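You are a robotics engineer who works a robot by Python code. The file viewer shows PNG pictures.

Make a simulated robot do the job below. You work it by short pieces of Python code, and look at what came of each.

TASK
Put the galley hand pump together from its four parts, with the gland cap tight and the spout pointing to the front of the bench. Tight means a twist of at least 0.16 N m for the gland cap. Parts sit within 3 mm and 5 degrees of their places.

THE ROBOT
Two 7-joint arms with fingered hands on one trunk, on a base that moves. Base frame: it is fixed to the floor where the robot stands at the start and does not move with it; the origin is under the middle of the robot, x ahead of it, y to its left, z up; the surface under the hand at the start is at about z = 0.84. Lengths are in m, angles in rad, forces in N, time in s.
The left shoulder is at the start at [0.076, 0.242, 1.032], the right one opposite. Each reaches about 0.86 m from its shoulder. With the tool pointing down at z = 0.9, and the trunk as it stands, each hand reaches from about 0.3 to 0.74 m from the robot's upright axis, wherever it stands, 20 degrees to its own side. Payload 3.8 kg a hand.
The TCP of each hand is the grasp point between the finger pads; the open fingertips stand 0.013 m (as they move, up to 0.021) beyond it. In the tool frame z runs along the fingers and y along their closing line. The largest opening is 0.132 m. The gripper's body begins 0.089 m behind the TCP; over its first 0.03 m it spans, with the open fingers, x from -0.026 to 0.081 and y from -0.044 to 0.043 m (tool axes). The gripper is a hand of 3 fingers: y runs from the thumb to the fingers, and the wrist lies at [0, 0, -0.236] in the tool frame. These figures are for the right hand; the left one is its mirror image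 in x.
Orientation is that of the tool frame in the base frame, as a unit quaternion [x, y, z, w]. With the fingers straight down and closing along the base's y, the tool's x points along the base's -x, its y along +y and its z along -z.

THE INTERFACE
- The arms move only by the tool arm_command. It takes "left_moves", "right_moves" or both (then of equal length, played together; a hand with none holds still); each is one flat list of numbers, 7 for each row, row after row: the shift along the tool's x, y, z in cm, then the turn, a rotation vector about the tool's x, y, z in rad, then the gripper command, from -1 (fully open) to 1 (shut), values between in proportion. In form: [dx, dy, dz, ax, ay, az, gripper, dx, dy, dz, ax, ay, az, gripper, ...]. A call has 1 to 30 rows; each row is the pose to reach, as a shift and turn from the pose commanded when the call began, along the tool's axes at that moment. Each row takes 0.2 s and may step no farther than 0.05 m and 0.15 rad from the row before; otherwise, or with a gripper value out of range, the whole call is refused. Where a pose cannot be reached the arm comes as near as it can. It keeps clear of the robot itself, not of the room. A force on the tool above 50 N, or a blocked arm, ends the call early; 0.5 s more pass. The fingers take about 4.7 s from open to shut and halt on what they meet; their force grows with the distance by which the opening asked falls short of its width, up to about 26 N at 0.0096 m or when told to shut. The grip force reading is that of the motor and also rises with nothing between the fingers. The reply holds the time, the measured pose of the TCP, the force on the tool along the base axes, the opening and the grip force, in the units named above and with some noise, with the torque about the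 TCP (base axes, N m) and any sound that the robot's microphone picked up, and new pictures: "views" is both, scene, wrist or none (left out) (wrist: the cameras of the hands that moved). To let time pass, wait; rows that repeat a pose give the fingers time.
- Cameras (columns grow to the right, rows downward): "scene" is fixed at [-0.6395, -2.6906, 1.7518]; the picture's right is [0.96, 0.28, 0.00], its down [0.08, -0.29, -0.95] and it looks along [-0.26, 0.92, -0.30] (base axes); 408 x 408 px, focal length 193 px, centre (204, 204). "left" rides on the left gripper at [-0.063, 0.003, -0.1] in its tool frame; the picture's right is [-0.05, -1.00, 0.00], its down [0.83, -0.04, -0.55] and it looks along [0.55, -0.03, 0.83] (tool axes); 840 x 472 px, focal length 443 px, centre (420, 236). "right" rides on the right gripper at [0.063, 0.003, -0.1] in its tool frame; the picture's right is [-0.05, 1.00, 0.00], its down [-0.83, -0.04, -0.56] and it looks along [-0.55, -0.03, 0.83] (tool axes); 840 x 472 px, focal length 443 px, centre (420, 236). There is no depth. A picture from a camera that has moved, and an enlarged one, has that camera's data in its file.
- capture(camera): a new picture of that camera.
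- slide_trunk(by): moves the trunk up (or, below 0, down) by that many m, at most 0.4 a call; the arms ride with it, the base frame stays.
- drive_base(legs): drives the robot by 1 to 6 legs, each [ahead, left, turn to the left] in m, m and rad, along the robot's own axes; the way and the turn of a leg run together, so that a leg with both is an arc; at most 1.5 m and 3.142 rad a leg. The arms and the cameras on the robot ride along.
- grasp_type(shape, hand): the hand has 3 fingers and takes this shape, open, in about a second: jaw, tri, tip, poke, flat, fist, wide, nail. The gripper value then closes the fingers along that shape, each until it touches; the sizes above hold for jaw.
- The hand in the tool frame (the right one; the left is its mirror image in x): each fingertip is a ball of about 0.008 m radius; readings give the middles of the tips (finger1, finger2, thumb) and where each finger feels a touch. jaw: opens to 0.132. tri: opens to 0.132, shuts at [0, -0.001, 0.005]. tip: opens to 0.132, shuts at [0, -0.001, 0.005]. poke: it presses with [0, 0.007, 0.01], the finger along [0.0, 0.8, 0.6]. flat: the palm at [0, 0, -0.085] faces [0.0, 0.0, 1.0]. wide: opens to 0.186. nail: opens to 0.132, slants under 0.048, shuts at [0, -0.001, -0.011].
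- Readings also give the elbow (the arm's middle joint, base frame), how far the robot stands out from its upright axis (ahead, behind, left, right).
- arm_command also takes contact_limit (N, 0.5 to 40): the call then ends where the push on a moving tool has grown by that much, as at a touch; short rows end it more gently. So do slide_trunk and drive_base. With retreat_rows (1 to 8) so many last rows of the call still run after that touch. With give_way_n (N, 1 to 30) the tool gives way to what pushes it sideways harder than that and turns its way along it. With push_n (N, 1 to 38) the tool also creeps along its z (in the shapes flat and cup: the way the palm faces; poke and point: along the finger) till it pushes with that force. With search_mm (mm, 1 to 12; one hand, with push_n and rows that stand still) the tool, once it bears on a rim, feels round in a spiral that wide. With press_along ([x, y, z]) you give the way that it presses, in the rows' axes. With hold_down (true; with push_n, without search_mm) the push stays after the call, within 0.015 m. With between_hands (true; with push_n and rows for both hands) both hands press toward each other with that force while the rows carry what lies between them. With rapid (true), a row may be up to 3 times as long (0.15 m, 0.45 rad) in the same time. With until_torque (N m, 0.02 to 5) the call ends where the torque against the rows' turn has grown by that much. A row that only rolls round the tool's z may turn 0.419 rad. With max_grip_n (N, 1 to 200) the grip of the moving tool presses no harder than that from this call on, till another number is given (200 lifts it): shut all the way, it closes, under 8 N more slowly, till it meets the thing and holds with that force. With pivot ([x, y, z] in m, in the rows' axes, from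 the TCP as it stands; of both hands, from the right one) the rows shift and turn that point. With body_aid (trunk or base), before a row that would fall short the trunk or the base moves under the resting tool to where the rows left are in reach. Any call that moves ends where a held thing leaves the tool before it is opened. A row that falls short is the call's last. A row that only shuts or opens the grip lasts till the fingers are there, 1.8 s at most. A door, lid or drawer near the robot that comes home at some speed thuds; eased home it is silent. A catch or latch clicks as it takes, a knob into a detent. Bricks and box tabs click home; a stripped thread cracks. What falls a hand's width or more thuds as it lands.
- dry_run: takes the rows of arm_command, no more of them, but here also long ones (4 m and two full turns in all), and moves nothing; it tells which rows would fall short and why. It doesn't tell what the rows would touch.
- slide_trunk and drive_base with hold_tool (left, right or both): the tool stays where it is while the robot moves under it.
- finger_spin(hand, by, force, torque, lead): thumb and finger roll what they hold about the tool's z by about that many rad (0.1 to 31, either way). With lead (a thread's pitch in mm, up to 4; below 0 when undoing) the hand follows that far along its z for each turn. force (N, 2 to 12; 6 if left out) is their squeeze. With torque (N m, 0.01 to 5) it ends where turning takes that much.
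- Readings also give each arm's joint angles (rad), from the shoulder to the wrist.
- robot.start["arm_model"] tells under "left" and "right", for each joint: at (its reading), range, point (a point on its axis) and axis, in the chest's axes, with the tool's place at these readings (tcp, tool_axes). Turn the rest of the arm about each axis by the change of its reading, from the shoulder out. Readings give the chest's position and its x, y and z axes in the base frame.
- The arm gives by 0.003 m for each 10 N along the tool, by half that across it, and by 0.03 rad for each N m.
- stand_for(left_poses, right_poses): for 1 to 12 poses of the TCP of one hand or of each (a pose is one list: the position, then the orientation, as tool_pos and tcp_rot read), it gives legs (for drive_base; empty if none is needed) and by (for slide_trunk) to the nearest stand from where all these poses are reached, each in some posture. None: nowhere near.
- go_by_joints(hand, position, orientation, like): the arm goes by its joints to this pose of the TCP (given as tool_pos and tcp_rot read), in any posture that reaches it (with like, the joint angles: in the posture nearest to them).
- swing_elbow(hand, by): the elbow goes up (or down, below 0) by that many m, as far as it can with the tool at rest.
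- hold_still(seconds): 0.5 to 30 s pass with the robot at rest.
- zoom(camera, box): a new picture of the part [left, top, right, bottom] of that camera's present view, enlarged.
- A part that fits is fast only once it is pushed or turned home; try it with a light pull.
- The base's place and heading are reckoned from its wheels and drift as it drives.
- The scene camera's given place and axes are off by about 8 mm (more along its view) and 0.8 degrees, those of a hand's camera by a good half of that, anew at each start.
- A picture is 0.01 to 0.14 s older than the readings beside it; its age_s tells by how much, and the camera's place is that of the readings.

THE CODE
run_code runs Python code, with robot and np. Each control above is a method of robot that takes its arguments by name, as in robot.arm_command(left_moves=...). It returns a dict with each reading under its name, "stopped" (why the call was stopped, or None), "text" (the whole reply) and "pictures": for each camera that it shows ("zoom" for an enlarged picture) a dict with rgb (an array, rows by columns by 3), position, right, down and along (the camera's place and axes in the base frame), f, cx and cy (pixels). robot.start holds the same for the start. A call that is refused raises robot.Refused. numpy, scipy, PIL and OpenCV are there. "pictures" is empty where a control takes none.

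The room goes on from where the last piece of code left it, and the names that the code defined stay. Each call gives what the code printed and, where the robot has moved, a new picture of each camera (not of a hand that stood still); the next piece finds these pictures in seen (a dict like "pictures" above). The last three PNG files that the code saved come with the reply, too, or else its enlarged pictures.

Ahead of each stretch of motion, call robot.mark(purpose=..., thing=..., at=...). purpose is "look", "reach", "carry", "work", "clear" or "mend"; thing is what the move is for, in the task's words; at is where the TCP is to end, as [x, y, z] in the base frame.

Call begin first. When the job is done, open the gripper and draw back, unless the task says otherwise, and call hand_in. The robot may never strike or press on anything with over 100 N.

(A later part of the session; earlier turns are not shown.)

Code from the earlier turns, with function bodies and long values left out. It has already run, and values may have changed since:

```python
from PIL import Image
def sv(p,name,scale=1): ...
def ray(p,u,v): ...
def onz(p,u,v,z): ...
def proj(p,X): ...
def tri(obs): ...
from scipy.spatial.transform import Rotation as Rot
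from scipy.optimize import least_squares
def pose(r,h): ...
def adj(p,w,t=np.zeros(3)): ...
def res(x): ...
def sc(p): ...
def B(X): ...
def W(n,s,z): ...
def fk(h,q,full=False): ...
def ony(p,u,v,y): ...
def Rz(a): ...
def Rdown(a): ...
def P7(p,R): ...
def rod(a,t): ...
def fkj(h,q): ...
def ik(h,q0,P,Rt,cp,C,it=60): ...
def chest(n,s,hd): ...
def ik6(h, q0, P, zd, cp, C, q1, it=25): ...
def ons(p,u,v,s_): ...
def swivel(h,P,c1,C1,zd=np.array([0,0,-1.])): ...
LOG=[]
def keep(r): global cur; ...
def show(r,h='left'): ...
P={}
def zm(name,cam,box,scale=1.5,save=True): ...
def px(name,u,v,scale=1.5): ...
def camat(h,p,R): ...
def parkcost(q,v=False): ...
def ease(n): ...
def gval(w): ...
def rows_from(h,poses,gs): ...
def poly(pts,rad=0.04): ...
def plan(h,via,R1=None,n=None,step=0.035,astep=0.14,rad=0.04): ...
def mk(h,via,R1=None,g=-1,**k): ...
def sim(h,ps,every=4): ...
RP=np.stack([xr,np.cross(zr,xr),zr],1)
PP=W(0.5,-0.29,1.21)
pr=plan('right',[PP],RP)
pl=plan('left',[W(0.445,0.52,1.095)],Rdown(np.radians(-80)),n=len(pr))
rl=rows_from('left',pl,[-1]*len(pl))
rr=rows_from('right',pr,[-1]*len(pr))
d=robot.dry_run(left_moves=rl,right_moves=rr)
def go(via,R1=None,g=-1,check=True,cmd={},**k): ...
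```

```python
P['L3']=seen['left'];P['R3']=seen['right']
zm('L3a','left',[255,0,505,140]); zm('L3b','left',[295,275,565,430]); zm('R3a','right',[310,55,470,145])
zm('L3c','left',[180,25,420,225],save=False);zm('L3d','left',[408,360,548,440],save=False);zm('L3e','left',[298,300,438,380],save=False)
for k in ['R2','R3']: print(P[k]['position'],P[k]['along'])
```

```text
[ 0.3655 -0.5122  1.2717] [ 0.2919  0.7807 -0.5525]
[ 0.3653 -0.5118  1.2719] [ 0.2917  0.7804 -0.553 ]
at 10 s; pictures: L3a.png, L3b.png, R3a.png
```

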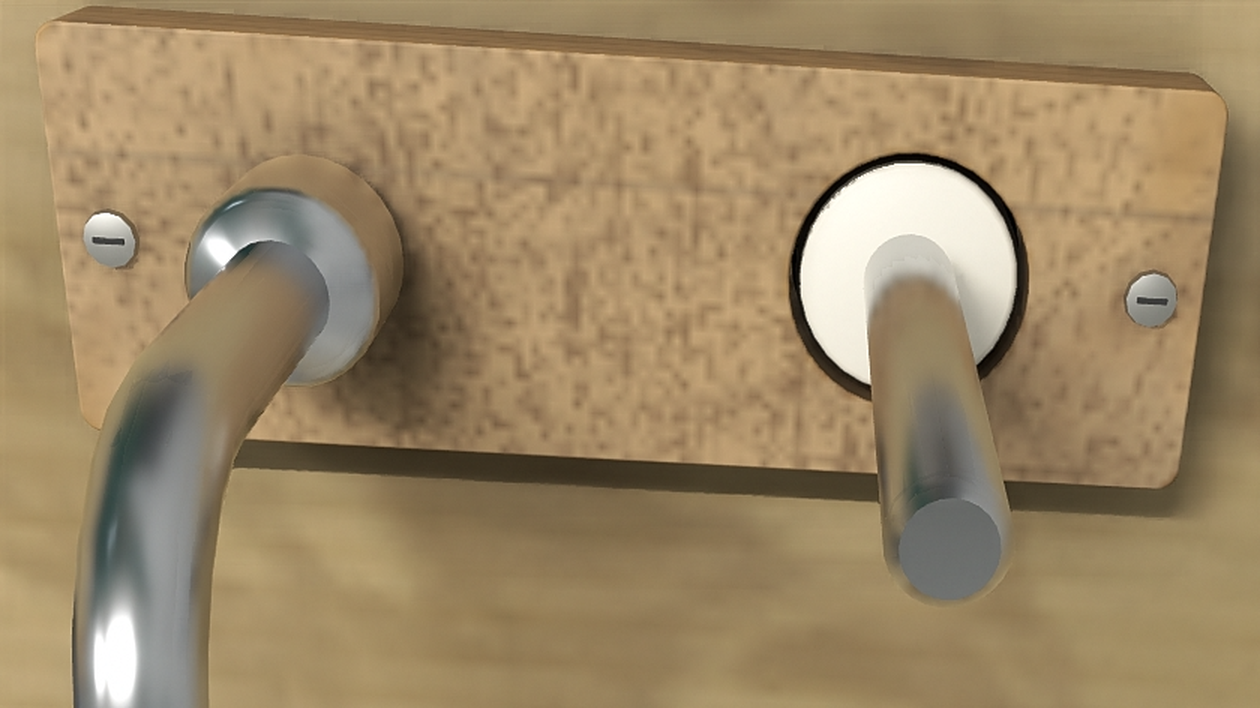

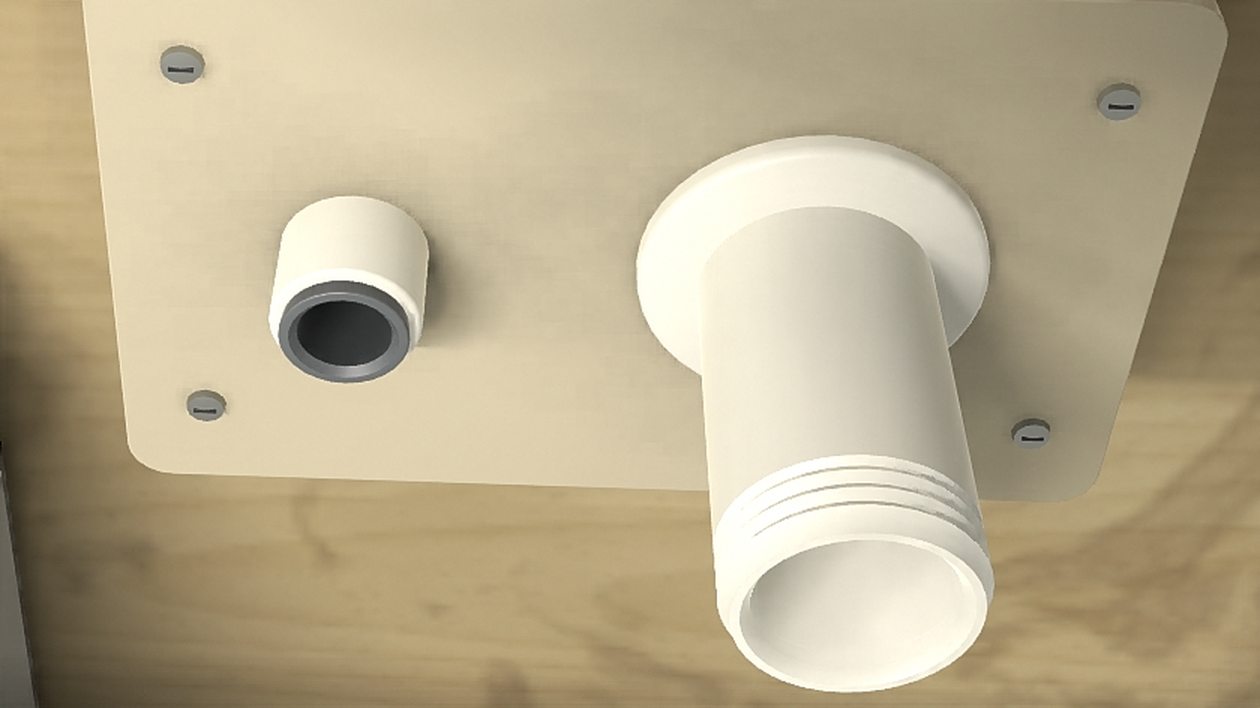

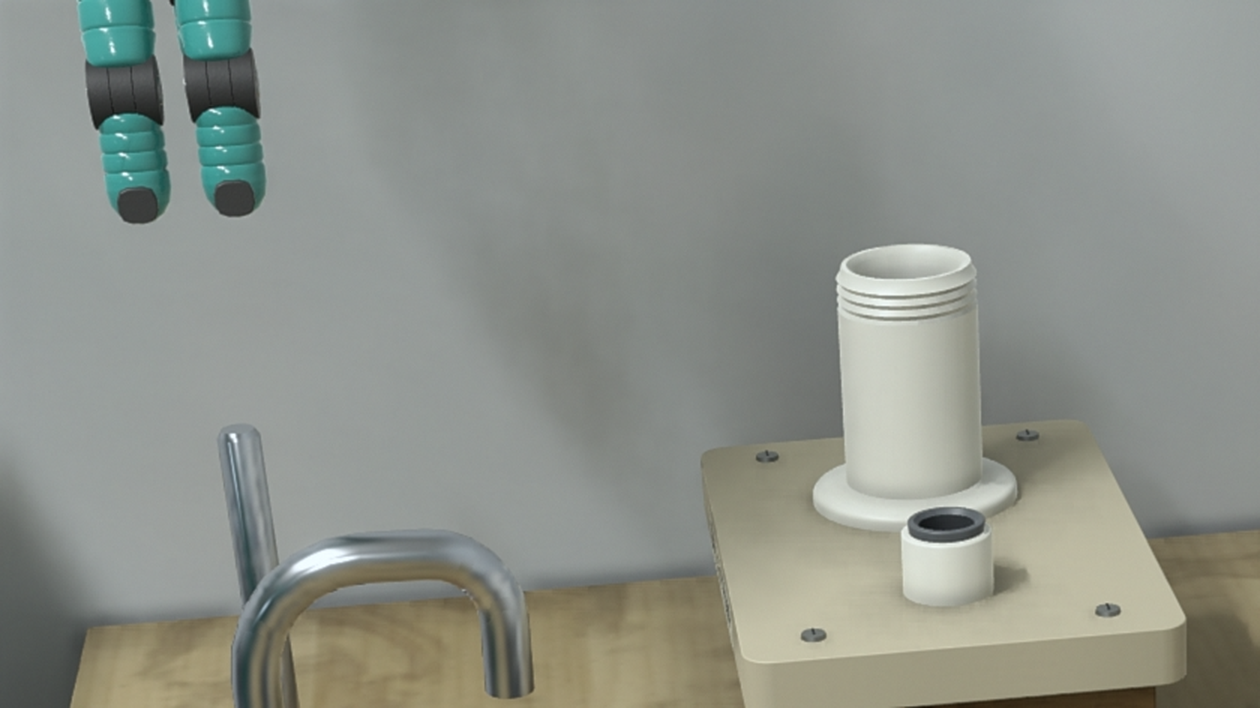

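```python
for r,k in zip(LOG,['L1','L2','L3']):
    p,R=pose(r,'left');c=P[k];print(R.T@(c['position']-p),R.T@c['along'],R.T@c['right'])
    Pk,Rk,_,_=fkj('left',r['left_joint angles']);Cc=np.array(r['chest axes']).T;print('  fk diff',np.array(r['chest position'])+Cc@Pk-p)
for r,k in zip(LOG,['R1','R2','R3']):
    p,R=pose(r,'right');c=P[k];print(R.T@(c['position']-p),R.T@c['along'],R.T@c['right'])
```

```text
[-0.0647  0.0018 -0.0999] [ 0.5518 -0.0287  0.8335] [-0.0515 -0.9987 -0.0002]
  fk diff [-0.0011 -0.0008  0.0001]
[-0.0637  0.0025 -0.1002] [ 0.5532 -0.0274  0.8326] [-0.0524 -0.9986  0.0021]
  fk diff [-0.0011 -0.0006 -0.001 ]
[-0.0609  0.0026 -0.0996] [ 0.5533 -0.0285  0.8325] [-0.0522 -0.9987  0.0005]
  fk diff [-0.0009  0.0004 -0.0002]
[ 0.0638  0.0028 -0.0992] [-0.5534 -0.0284  0.8324] [-0.0521  0.9986 -0.0006]
[ 0.0632  0.0033 -0.1006] [-0.5522 -0.0261  0.8333] [-0.0507  0.9987 -0.0024]
[ 0.0632  0.0034 -0.1006] [-0.552  -0.0259  0.8334] [-0.0503  0.9987 -0.0024]
at 10 s; pictures: none, as the robot has not moved
```

```python
print(P['L3']['position'],P['L3']['along'],P['L3a']['position'])
for i in range(2):
    r=robot.hold_still(seconds=0.5);c=robot.capture(camera='left')['pictures']['left'];p,R=pose(r,'left')
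    print(p,r['left_tcp_rot'],r['left_joint angles'],r['chest position'],r['robot x, y, heading'],c['position'],c['along'],R.T@(c['position']-p))
```

```text
[0.4941 0.4353 1.1589] [ 0.5374 -0.1189 -0.8349] [0.4941 0.4353 1.1589]
[0.5531 0.4216 1.059 ] [0.99, -0.138, -0.003, -0.003] [1.325, 2.377, -0.45, 1.983, -0.82, 1.738, 1.918] [0.18, 0.0933, 1.0439] [0.135, 0.1069, -0.264] [0.4942 0.4352 1.159 ] [ 0.537  -0.1192 -0.8351] [-0.061   0.0025 -0.0996]
[0.5531 0.4217 1.059 ] [0.99, -0.138, -0.003, -0.003] [1.325, 2.377, -0.45, 1.983, -0.82, 1.738, 1.918] [0.18, 0.0933, 1.0439] [0.135, 0.1069, -0.264] [0.4942 0.4353 1.159 ] [ 0.537  -0.1192 -0.8352] [-0.061   0.0025 -0.0996]
at 11 s; pictures: scene, right
```

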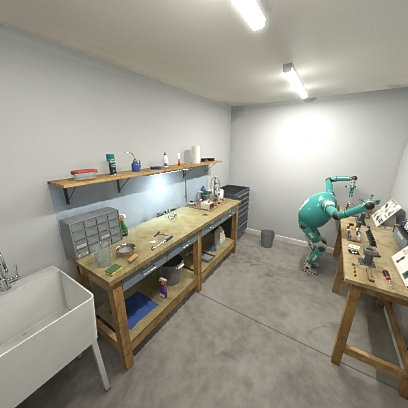

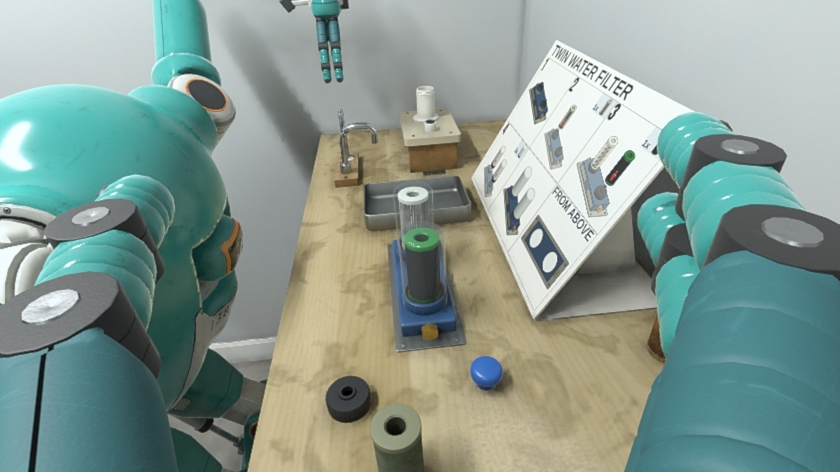

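```python
cur=r
def Rc(p): return Rot.from_matrix(np.stack([p['right'],p['down'],p['along']],1)).as_matrix()
MR=Rot.from_matrix(np.stack([[-0.0520,-0.9986,0.0008],np.cross([0.5532,-0.0282,0.8326],[-0.0520,-0.9986,0.0008]),[0.5532,-0.0282,0.8326]],1)).as_matrix();MT=np.array([-0.063,0.003,-0.1])
def toolof(p):
    R=Rc(p)@MR.T;return p['position']-R@MT,R
def nrm(name,u,v,scale=1.5):
    p=P[name];return np.array([(u/scale-p['cx'])/p['f'],(v/scale-p['cy'])/p['f']])
OB=[]  # station, landmark, normalised xy, sigma
def ob(stn,name,scale=1.5,sig=1.5,**pts):
    for k,(u,v) in pts.items(): OB.append((stn,k,nrm(name,u,v,scale),sig/scale/P[name]['f']))
ob('L1','L1a',hA=(930,424),hB=(203,377));ob('L1','L1b',hB=(371,179),rod=(419,607))
ob('L2','L2a',p1=(289,439),p2=(980,594));ob('L2','L2a',sig=4,sock=(863,329))
ob('L3','L3a',hA=(108,241),hB=(1152,301),rod=(950,549));ob('L3','L3b',p1=(181,69),p2=(205,410),p3=(1121,107),p4=(1032,438));ob('L3','L3b',sig=3,sock=(344,339),bar=(858,616))
ob('L2','L2b',sig=5,col=(363,210));ob('L3','L3a',sig=5,col=(276,293))
ob('R2','R2a',sig=2,p1=(745,358),p2=(986,338),p3=(707,213),p4=(920,195),hA=(311,628),sock=(854,267),bar=(821,55),rod=(274,193))
def station(k): return toolof(P[k])
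def BA(stationf=station,sp=0.001,sr=0.002,verbose=True):
    sts=sorted({o[0] for o in OB});lms=sorted({o[1] for o in OB});T={k:stationf(k) for k in sts if k[0]=='L'}
    def cams(x):
        out={};mR=Rot.from_rotvec(x[:3]).as_matrix()@MR;mT=MT+x[3:6]
        for i,k in enumerate(sts):
            d=x[6+6*i:12+6*i];dR=Rot.from_rotvec(d[:3]).as_matrix()
            if k[0]=='L': p,R=T[k];R=dR@R;out[k]=(p+d[3:]+R@mT,R@mR)
            else: out[k]=(P[k]['position']+d[3:],dR@Rc(P[k]))
        return out,mR,mT
    X0=[]
    for l in lms:
        oo=[(dict(P[o[0]],f=1,cx=0,cy=0),*o[2]) for o in OB if o[1]==l];X0+=list(tri(oo)[0])
    n0=6+6*len(sts)
    def res(x):
        cs,_,_=cams(x);X=x[n0:].reshape(-1,3);e=[]
        for s_,l,uv,sg in OB:
            q=cs[s_][1].T@(X[lms.index(l)]-cs[s_][0]);e+=list((q[:2]/q[2]-uv)/sg)
        e+=list(x[:3]/0.008)+list(x[3:6]/0.004)
        for i,k in enumerate(sts):
            d=x[6+6*i:12+6*i];e+=list(d[:3]/(sr if k[0]=='L' else 0.01))+list(d[3:]/(sp if k[0]=='L' else 0.005))
        return np.array(e)
    s=least_squares(res,np.r_[np.zeros(n0),X0],x_scale=0.001);cs,mR,mT=cams(s.x);X=dict(zip(lms,s.x[n0:].reshape(-1,3)))
    if verbose:
        sd=np.sqrt(np.diag(np.linalg.inv(s.jac.T@s.jac)))
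        print('cost',round(2*s.cost,1),'obs',round((s.fun[:2*len(OB)]**2).sum(),1),'mount',s.x[:6],'sd',sd[:6])
        for i,k in enumerate(sts):print(' ',k,s.x[6+6*i:9+6*i],B(s.x[9+6*i:12+6*i]))
        for i,l in enumerate(lms):print(' ',l,B(X[l]),sd[n0+3*i:n0+3*i+3])
    return cs,mR,mT,X
cs,mR,mT,LM=BA()
RD=dict(L1=LOG[0],L2=LOG[1],L3=r)
_=BA(lambda k:(np.array(RD[k]['left_tool_pos']),toolof(P[k])[1]))
```

```text
cost 8.4 obs 2.6 mount [ 0.0004  0.0024  0.0031 -0.0027  0.0032 -0.0027] sd [0.0018 0.0031 0.0061 0.0013 0.0009 0.0036]
  L1 [ 0.0001 -0.     -0.0001] [ 0.0002  0.0006 -0.    ]
  L2 [-0.0004  0.      0.0001] [ 0.0005 -0.0006 -0.    ]
  L3 [ 0.0002  0.0002 -0.0001] [-0.0006 -0.      0.0002]
  R2 [-0.0128 -0.0027 -0.0002] [-0.0002 -0.0001 -0.0045]
  bar [0.6037 0.6052 0.9833] [0.0016 0.0015 0.0041]
  col [0.4132 0.4891 0.8772] [0.0008 0.0013 0.0057]
  hA [0.4134 0.4623 0.8529] [0.0008 0.0008 0.0044]
  hB [0.4135 0.5983 0.8531] [0.0009 0.001  0.0046]
  p1 [0.5629 0.5002 0.9173] [0.0011 0.0011 0.0041]
  p2 [0.6433 0.5001 0.917 ] [0.0015 0.0015 0.0042]
  p3 [0.5642 0.6505 0.9162] [0.0016 0.0016 0.0045]
  p4 [0.6441 0.6502 0.9163] [0.002  0.0019 0.0045]
  rod [0.4133 0.5663 0.9632] [0.0008 0.0008 0.0041]
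  sock [0.6034 0.5275 0.935 ] [0.0013 0.0013 0.0041]
cost 6.4 obs 2.1 mount [ 0.0006  0.0015  0.0016 -0.0026  0.003  -0.0028] sd [0.0018 0.0031 0.0061 0.0013 0.0009 0.0036]
  L1 [-0.0003  0.     -0.0001] [0.0003 0.     0.0001]
  L2 [0.     0.0004 0.0002] [-0.0003 -0.0002 -0.0002]
  L3 [ 0.0001 -0.0002 -0.0001] [-0.      0.0001  0.0004]
  R2 [-0.0121 -0.0019  0.0011] [-0.0001 -0.     -0.0043]
  bar [0.6023 0.6055 0.9837] [0.0016 0.0015 0.0041]
  col [0.4124 0.4886 0.8754] [0.0008 0.0013 0.0057]
  hA [0.412  0.4624 0.8535] [0.0008 0.0008 0.0044]
  hB [0.4119 0.5983 0.8536] [0.0009 0.001  0.0046]
  p1 [0.5617 0.5004 0.9177] [0.0011 0.0011 0.0041]
  p2 [0.6419 0.5004 0.9174] [0.0015 0.0015 0.0042]
  p3 [0.5626 0.6507 0.9167] [0.0016 0.0016 0.0045]
  p4 [0.6425 0.6506 0.9167] [0.002  0.0019 0.0045]
  rod [0.4118 0.5663 0.9638] [0.0008 0.0008 0.0041]
  sock [0.602  0.5277 0.9354] [0.0013 0.0013 0.0041]
at 11 s; pictures: none, as the robot has not moved
```

```python
import cv2
cs,mR,mT,LM=BA(lambda k:(np.array(RD[k]['left_tool_pos']),toolof(P[k])[1]),verbose=False)
def withpose(p,pos,R): return dict(p,position=np.array(pos),right=R[:,0],down=R[:,1],along=R[:,2])
def intool(p): return withpose(p,mT,mR)
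def circ(c,r,ax=[0,0,1.],n=60):
    ax=np.array(ax,float);ax/=np.linalg.norm(ax);a=np.cross(ax,[1,0,0.] if abs(ax[0])<.9 else [0,1.,0]);a/=np.linalg.norm(a);b=np.cross(ax,a);t=np.linspace(0,2*np.pi,n)
    return np.array(c)+r*(np.outer(np.cos(t),a)+np.outer(np.sin(t),b))
def draw(p,curves,name=None,scale=1.5,cols=[(255,0,0),(0,255,0),(0,0,255),(255,0,255),(255,255,0)]):
    im=cv2.resize(np.ascontiguousarray(p['rgb']),None,fx=scale,fy=scale,interpolation=cv2.INTER_CUBIC)
    for i,c in enumerate(curves):
        uv=(proj(p,np.array(c))*scale-0.5);cv2.polylines(im,[np.round(uv*16).astype(np.int32)],False,cols[i%len(cols)],1,cv2.LINE_AA,4)
    if name: Image.fromarray(im).save(name)
    return im
ft=np.array(cur['left_fingertips'])
a=zm('tA','left',[80,120,300,260],save=False);b=zm('tB','left',[590,160,810,300],save=False)
for p,n in [(a,'tA.png'),(b,'tB.png')]:
    draw(intool(p),[circ(t,0.008,t-mT) for t in ft],n)
def w3(name,stn): return withpose(P[name],*cs[stn])
def width(p,a,b,X,scale=1.5):
    o,d1=ray(p,a[0]/scale,a[1]/scale);o,d2=ray(p,b[0]/scale,b[1]/scale);return np.arccos(d1@d2)*np.linalg.norm(X-o)
print('rod',width(w3('L3a','L3'),(884,545),(1011,535),LM['rod']),'piston',width(w3('L3a','L3'),(800,275),(1018,275),W(.412,.566,.851)),'bore',width(w3('L3b','L3'),(749,612),(967,620),LM['bar']),'mouth',width(w3('L3b','L3'),(739,612),(977,620),LM['bar']),'outer',width(w3('L3b','L3'),(716,585),(994,590),LM['bar']),'sock',width(w3('L3b','L3'),(297,333),(392,335),LM['sock']))
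```

```text
rod 0.011379432016822705 piston 0.02867769324627582 bore 0.030935792477957042 mouth 0.033770533999061984 outer 0.039642782507799235 sock 0.015287309516320628
at 11 s; pictures: tA.png, tB.png
```

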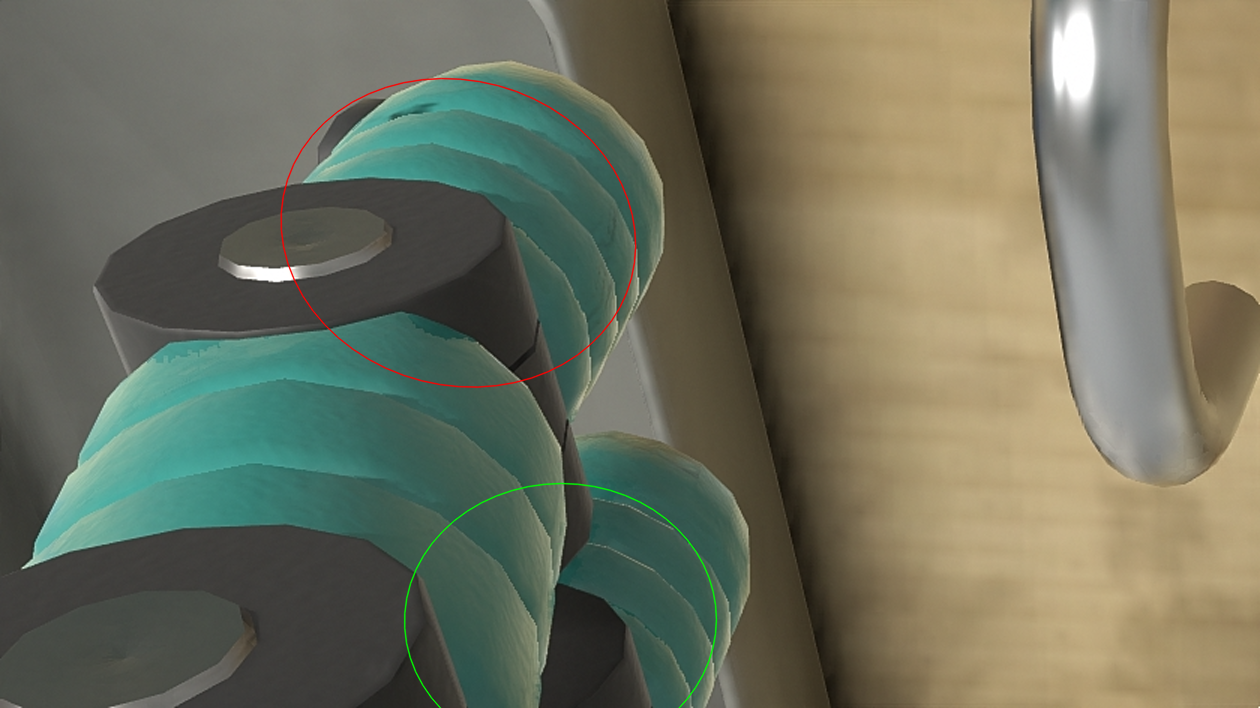

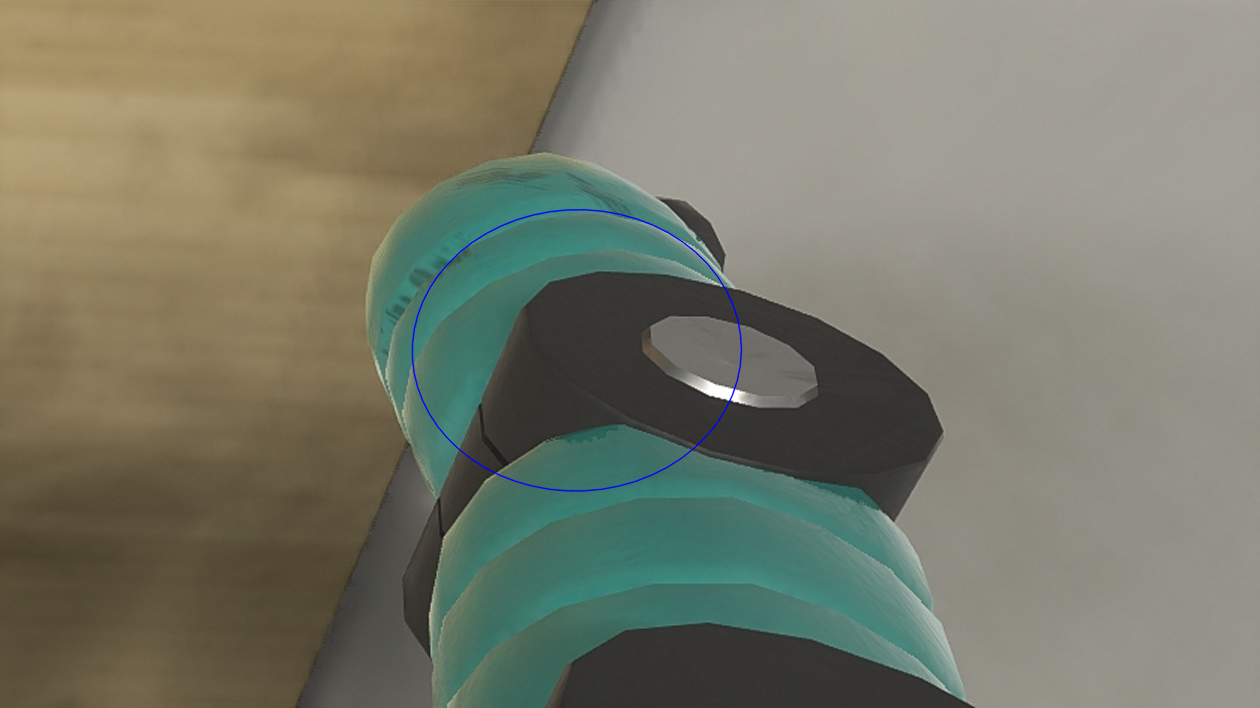

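```python
robot.mark(purpose='reach',thing='plunger of the hand pump',at=[float(a) for a in W(0.412,0.569,0.952)])
r=go([W(0.412,0.569,0.952)],Rdown(0),g=gval(0.036),n=18);print(r['left_fingertips'])
zm('L4a','left',[280,20,600,200]);zm('R4a','right',[280,60,420,190])
```

```text
t 15.1 stopped None | B [0.4141 0.5701 0.9519] az -0.4 zdir [-0.0014 -0.0042 -1.    ] 
 F [-0.1, -0.3, -0.6] M [-0.03, 0.03, -0.01] w 0.0356 g 0.0 
 q [1.429, 2.393, -0.836, 2.21, -0.979, 1.429, 1.892] elbow [0.123 0.645 1.216]
[[-0.012, 0.0259, 0.0046], [0.0121, 0.0261, 0.0056], [0.0005, -0.0271, 0.0037]]
at 15 s; pictures: scene, right, left, L4a.png, R4a.png
```

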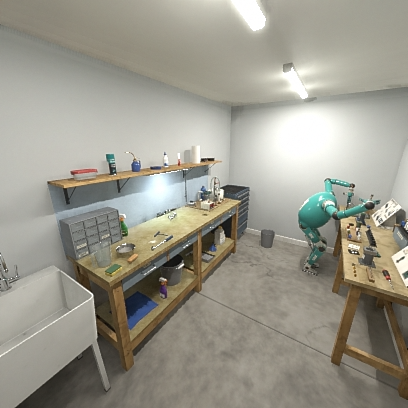

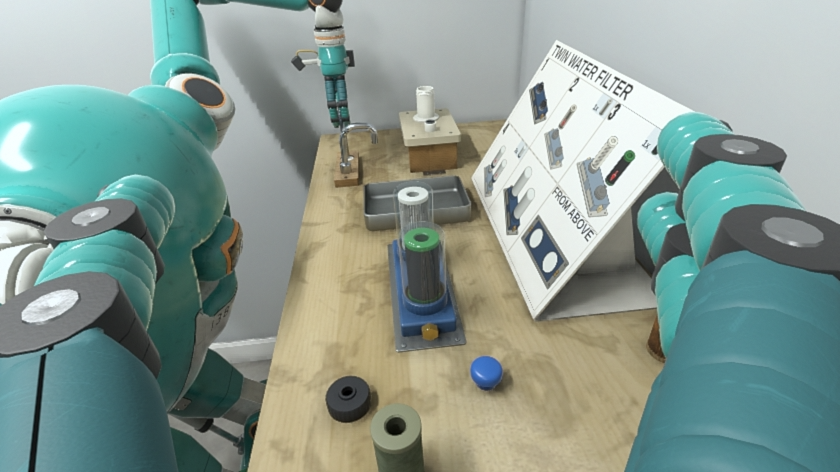

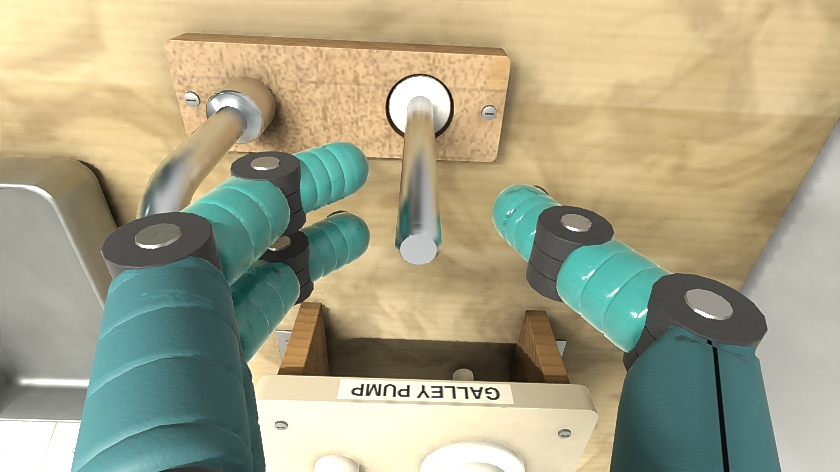

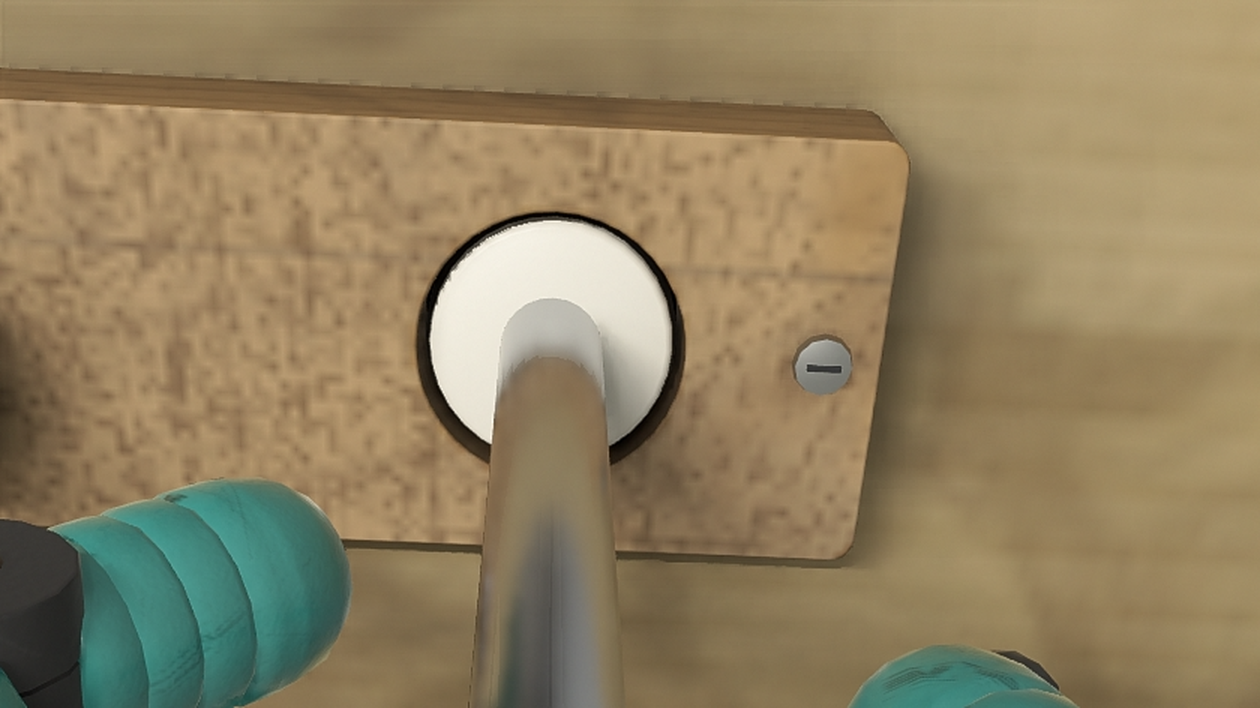

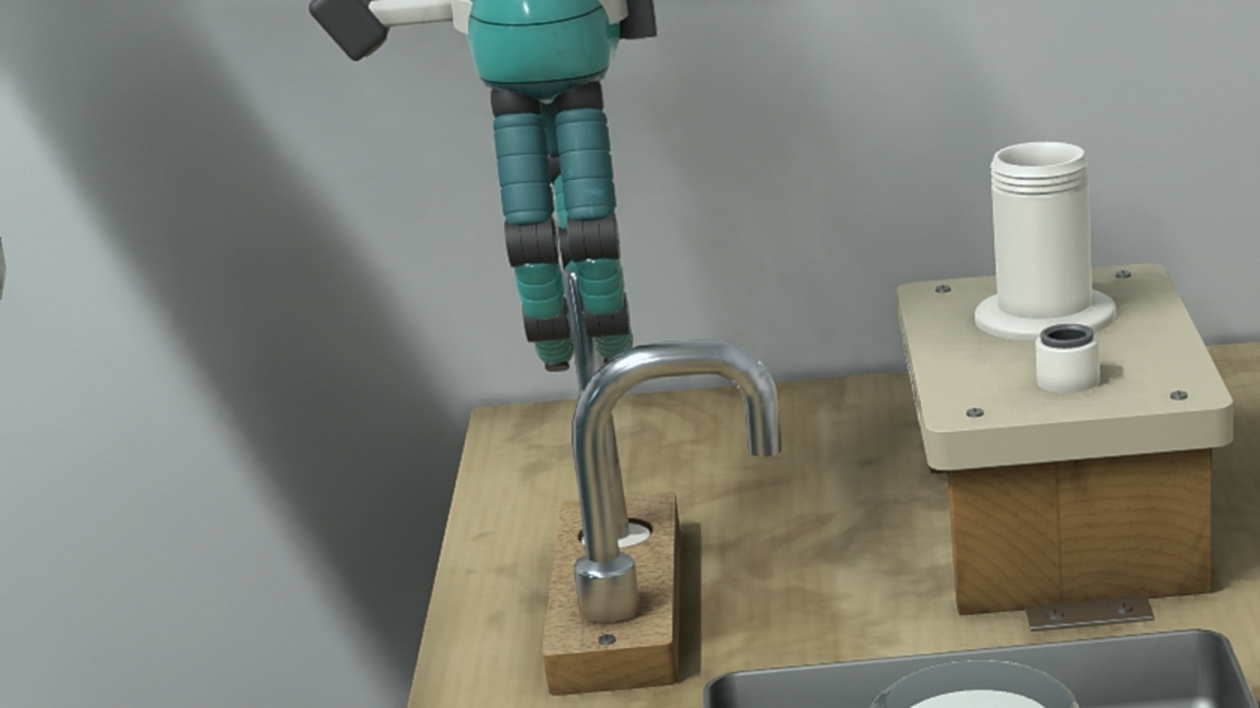

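```python
P['L4']=seen['left'];RD['L4']=cur
def crop(name,cam,c,half=35,save=False):
    return zm(name,cam,[c[0]-half*1.78,c[1]-half,c[0]+half*1.78,c[1]+half],save=save)
def leftcam(r,p):
    pos=np.array(r['left_tool_pos']);R=toolof(p)[1];return withpose(p,pos+R@mT,R@mR)
def boxat(c,w=140,h=80):
    l=int(np.clip(c[0]-w/2,0,840-w));t=int(np.clip(c[1]-h/2,0,472-h));return [l,t,l+w,t+h]
def slot(p,uv,rad=45):
    g=cv2.GaussianBlur(cv2.cvtColor(p['rgb'],cv2.COLOR_RGB2GRAY).astype(float),(0,0),1.2)
    yy,xx=np.mgrid[:g.shape[0],:g.shape[1]];m=(xx-uv[0])**2+(yy-uv[1])**2<rad**2
    gm=np.where(m,g,255);i=np.unravel_index(gm.argmin(),g.shape);lab=cv2.connectedComponents((gm<gm.min()+25).astype(np.uint8))[1];k=lab==lab[i]
    return np.array([xx[k].mean()+.5,yy[k].mean()+.5]),k.sum()
def screws(stn,names,add=True):
    tiles=[];out={}
    for l in names:
        c=proj(leftcam(cur,P[stn]),LM[l]);p=zm(stn+l,'left',boxat(c),save=False);u0=proj(leftcam(cur,p),LM[l]);uv,n=slot(p,u0);print(l,u0.round(),uv.round(1),n);out[l]=uv
        im=p['rgb'].copy();cv2.drawMarker(im,tuple(int(a) for a in uv),(255,0,0),cv2.MARKER_CROSS,12);tiles.append(cv2.getRectSubPix(im,(200,200),tuple(float(a) for a in u0)))
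        if add: ob(stn,stn+l,scale=1,sig=1.5,**{l:uv})
    Image.fromarray(np.hstack(tiles)).save('tiles.png');return out
screws('L4',['hA','hB','p1','p3']);zm('L4rod','left',boxat((419,248)))
```

```text
hA [422. 238.] [456.2 257. ] 34
hB [422. 240.] [428.3 258.7] 461
p1 [422. 240.] [432.1 251.8] 182
p3 [424. 244.] [427.1 259.2] 228
at 15 s; pictures: tiles.png, L4rod.png
```

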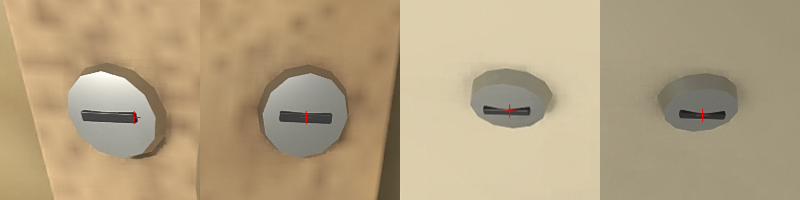

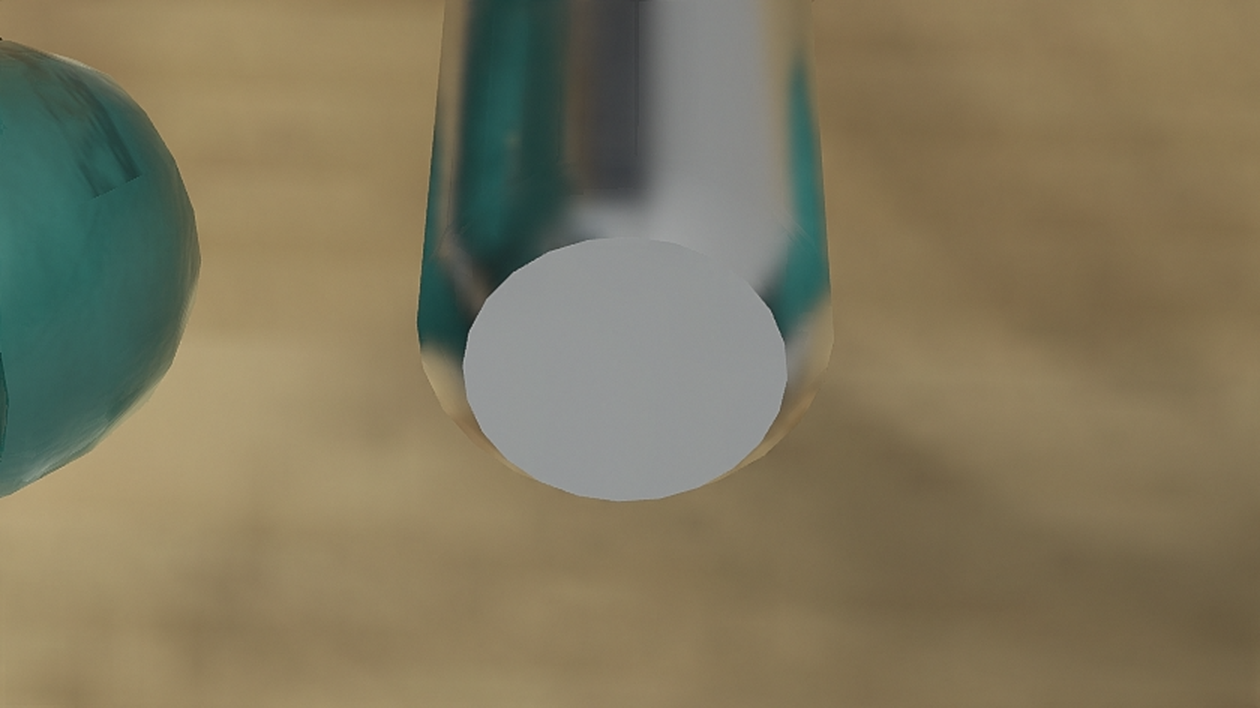

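```python
def slot(p,uv,rad=55):
    g=cv2.GaussianBlur(cv2.cvtColor(p['rgb'],cv2.COLOR_RGB2GRAY).astype(float),(0,0),1.2)
    yy,xx=np.mgrid[:g.shape[0],:g.shape[1]];m=(xx-uv[0])**2+(yy-uv[1])**2<rad**2
    gb=cv2.GaussianBlur(g,(0,0),2.5);gm=np.where(m,gb,255);i=np.unravel_index(gm.argmin(),g.shape)
    loc=np.median(g[(xx-i[1])**2+(yy-i[0])**2<18**2]);lab=cv2.connectedComponents((g<g[i]+0.6*(loc-g[i])).astype(np.uint8))[1];k=lab==lab[i]
    return np.array([xx[k].mean()+.5,yy[k].mean()+.5]),k.sum()
OB[:]=[o for o in OB if o[0]!='L4']
screws('L4',['hA','hB','p1','p3']);ob('L4','L4rod',sig=3,rod=(625,372))
stf=lambda k:(np.array(RD[k]['left_tool_pos']),toolof(P[k])[1])
cs,mR,mT,LM=BA(stf)
def tool_from_cam(c): R=c[1]@mR.T;return c[0]-R@mT,R
p,R=tool_from_cam(cs['L4']);print('rod in tool',R.T@(LM['rod']-p))
ft=np.array(cur['left_fingertips']);a=zm('tA','left',[290,120,590,290],save=False)
_=draw(intool(a),[circ(t,0.008,t-mT) for t in ft],'tA.png')
```

```text
hA [422. 238.] [432. 256.] 587
hB [422. 240.] [428.2 258.7] 545
p1 [422. 240.] [430.4 251.8] 357
p3 [424. 244.] [427.1 259.4] 340
cost 8.4 obs 2.7 mount [ 0.0008  0.0018  0.0032 -0.0028  0.003  -0.0032] sd [0.0015 0.0028 0.0058 0.0011 0.0008 0.0035]
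  L1 [-0.0002 -0.0001 -0.0001] [0.0002 0.0001 0.0001]
  L2 [-0.      0.0002  0.    ] [-0.     -0.0002 -0.0002]
  L3 [ 0.0001 -0.0002 -0.0005] [0.0005 0.0004 0.0004]
  L4 [-0.0001 -0.0001  0.0003] [-0.0007 -0.0004 -0.0002]
  R2 [-0.0106 -0.0018  0.001 ] [ 0.0001  0.0003 -0.0051]
  bar [0.6023 0.6053 0.9846] [0.0015 0.0014 0.0038]
  col [0.4125 0.4889 0.8763] [0.0008 0.0012 0.0054]
  hA [0.4121 0.4627 0.8544] [0.0007 0.0007 0.0039]
  hB [0.4123 0.5984 0.8546] [0.0008 0.0008 0.004 ]
  p1 [0.5618 0.5005 0.9184] [0.001  0.001  0.0038]
  p2 [0.6418 0.5003 0.9183] [0.0013 0.0014 0.0039]
  p3 [0.5625 0.6503 0.918 ] [0.0013 0.0013 0.004 ]
  p4 [0.6425 0.6502 0.9178] [0.0017 0.0017 0.0041]
  rod [0.4121 0.5665 0.9646] [0.0007 0.0007 0.0038]
  sock [0.602  0.5276 0.9363] [0.0012 0.0012 0.0038]
rod in tool [-0.0013  0.0033 -0.0129]
at 15 s; pictures: tiles.png, tA.png
```

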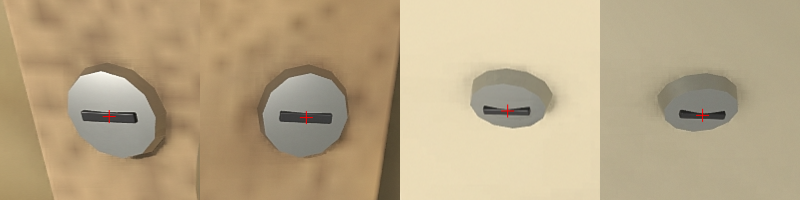

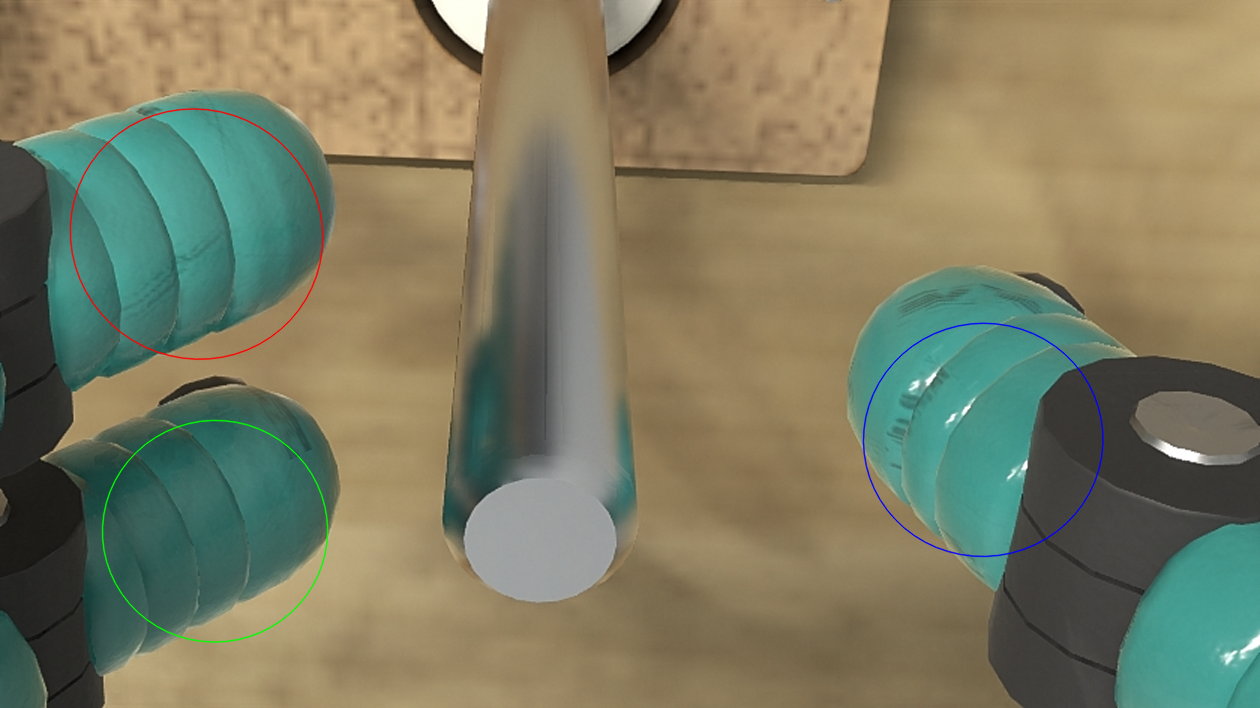

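```python
MT0=MT.copy()
TIPOB=[(np.array(t),nrm('tA',*uv)) for t,uv in [((-0.012,0.0262,0.0048),(213,212)),((0.012,0.0262,0.0048),(230,493)),((0,-0.0265,0.0045),(963,382))]]
def BA(stationf=None,sp=0.0008,sr=0.0015,verbose=True):
    stationf=stationf or stf
    sts=sorted({o[0] for o in OB});lms=sorted({o[1] for o in OB});T={k:stationf(k) for k in sts if k[0]=='L'}
    def cams(x):
        out={};mR=Rot.from_rotvec(x[:3]).as_matrix()@MR;mT=MT+x[3:6]
        for i,k in enumerate(sts):
            d=x[6+6*i:12+6*i];dR=Rot.from_rotvec(d[:3]).as_matrix()
            if k[0]=='L': p,R=T[k];R=dR@R;out[k]=(p+d[3:]+R@mT,R@mR)
            else: out[k]=(P[k]['position']+d[3:],dR@Rc(P[k]))
        return out,mR,mT
    X0=[]
    for l in lms:
        oo=[(dict(P[o[0]],f=1,cx=0,cy=0),*o[2]) for o in OB if o[1]==l];X0+=list(tri(oo)[0])
    n0=6+6*len(sts)
    def res(x):
        cs,mR,mT=cams(x);X=x[n0:].reshape(-1,3);e=[]
        for s_,l,uv,sg in OB:
            q=cs[s_][1].T@(X[lms.index(l)]-cs[s_][0]);e+=list((q[:2]/q[2]-uv)/sg)
        for t,uv in TIPOB:
            q=mR.T@(t-mT);e+=list((q[:2]/q[2]-uv)/0.008)
        e+=list(x[:3]/0.008)+list(x[3:6]/0.005)
        for i,k in enumerate(sts):
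            d=x[6+6*i:12+6*i];e+=list(d[:3]/(sr if k[0]=='L' else 0.01))+list(d[3:]/(sp if k[0]=='L' else 0.005))
        return np.array(e)
    s=least_squares(res,np.r_[np.zeros(n0),X0],x_scale=0.001);cs,mR,mT=cams(s.x);X=dict(zip(lms,s.x[n0:].reshape(-1,3)))
    if verbose:
        sd=np.sqrt(np.diag(np.linalg.inv(s.jac.T@s.jac)))
        print('cost',round(2*s.cost,1),'obs',round((s.fun[:2*len(OB)]**2).sum(),1),'mount',s.x[:6],'sd',sd[:6])
        for i,k in enumerate(sts):print(' ',k,s.x[6+6*i:9+6*i],B(s.x[9+6*i:12+6*i]))
        for i,l in enumerate(lms):print(' ',l,B(X[l]),sd[n0+3*i:n0+3*i+3])
    return cs,mR,mT,X
cs,mR,mT,LM=BA()
p,R=tool_from_cam(cs['L4']);d=R.T@(LM['rod']-p);print('rod in tool',d)
row=[float(d[0]*100),0,0,0,0,0,1]
r=keep(robot.arm_command(left_moves=row*8,max_grip_n=10));print(r['text'])
zm('L5a','left',[290,50,560,290]);
```

```text
cost 10.6 obs 2.5 mount [ 0.0009  0.002   0.004  -0.0028  0.0032 -0.008 ] sd [0.0013 0.0025 0.0054 0.0008 0.0006 0.0014]
  L1 [-0.0001 -0.0002  0.0001] [ 0.0001 -0.0001  0.    ]
  L2 [-0.      0.0002  0.    ] [ 0.     -0.0002 -0.0002]
  L3 [ 0.0001 -0.0001 -0.0004] [0.0005 0.0005 0.0003]
  L4 [-0.     -0.0001  0.0002] [-0.0007 -0.0003 -0.0001]
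  R2 [-0.0081 -0.0022  0.0011] [ 0.0002  0.0009 -0.0029]
  bar [0.602  0.6049 0.9896] [0.0014 0.0012 0.0018]
  col [0.4124 0.489  0.8819] [0.0007 0.0011 0.0039]
  hA [0.4121 0.4627 0.8595] [0.0006 0.0006 0.0017]
  hB [0.4123 0.5983 0.8598] [0.0007 0.0006 0.0019]
  p1 [0.5615 0.5003 0.9235] [0.0008 0.0009 0.0017]
  p2 [0.6416 0.5001 0.9233] [0.0012 0.0013 0.0019]
  p3 [0.5623 0.6499 0.9232] [0.0012 0.0011 0.0018]
  p4 [0.6421 0.6497 0.9231] [0.0016 0.0015 0.002 ]
  rod [0.4121 0.5664 0.9696] [0.0006 0.0005 0.0014]
  sock [0.6018 0.5274 0.9413] [0.001  0.0011 0.0018]
rod in tool [-0.0013  0.0035 -0.0178]
t: 17.2
left_tool_pos: [0.5521, 0.4333, 0.9522]
left_tcp_rot: [0.99, -0.143, -0.001, 0.002]
left_ft_force: [0.0, 0.3, 0.1]
left_mean force: [-0.01, 0.08, 0.31]
left_moment: [-0.03, 0.02, -0.01]
left_width: 0.0008
left_gripper_force: 7.3
left_shape: jaw
left_fingertips: [[-0.0119, 0.0054, 0.0042], [0.0119, 0.0089, 0.0052], [-0.0001, -0.0077, 0.0042]]
left_touch: [[-0.005, 0.0061, 0.0031], [0.0053, 0.0078, 0.0053], [-0.0004, -0.0012, 0.0043]]
left_joint angles: [1.433, 2.402, -0.843, 2.217, -0.977, 1.426, 1.888]
left_elbow: [0.2918, 0.5847, 1.2154]
right_tool_pos: [0.4004, -0.4175, 1.2085]
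right_tcp_rot: [0.587, 0.394, 0.587, -0.394]
right_ft_force: [0.1, -0.2, -1.0]
right_mean force: [-0.03, -0.08, -0.04]
right_moment: [0.02, -0.02, 0.01]
right_width: 0.1318
right_gripper_force: 0.0
right_shape: jaw
right_fingertips: [[0.0116, 0.0744, 0.0049], [-0.0125, 0.0745, 0.0046], [-0.0005, -0.0752, 0.0042]]
right_joint angles: [0.574, 1.548, 0.728, 1.199, -0.248, 1.766, -2.454]
right_elbow: [0.1331, -0.471, 1.0348]
left joints allow a turn about the tool's z of: [5.061, -1.222]
trunk travel left (down, up): [-0.346, 0.136]
robot x, y, heading: [0.135, 0.1069, -0.264]
stands out: [0.477, 0.28, 0.579, 0.715]
chest position: [0.1801, 0.0933, 1.0434]
chest axes: [[0.8406, -0.2278, -0.4915], [0.2615, 0.9652, 0.0], [0.4744, -0.1285, 0.8709]]
at 17 s; pictures: scene, right, left, L5a.png
```

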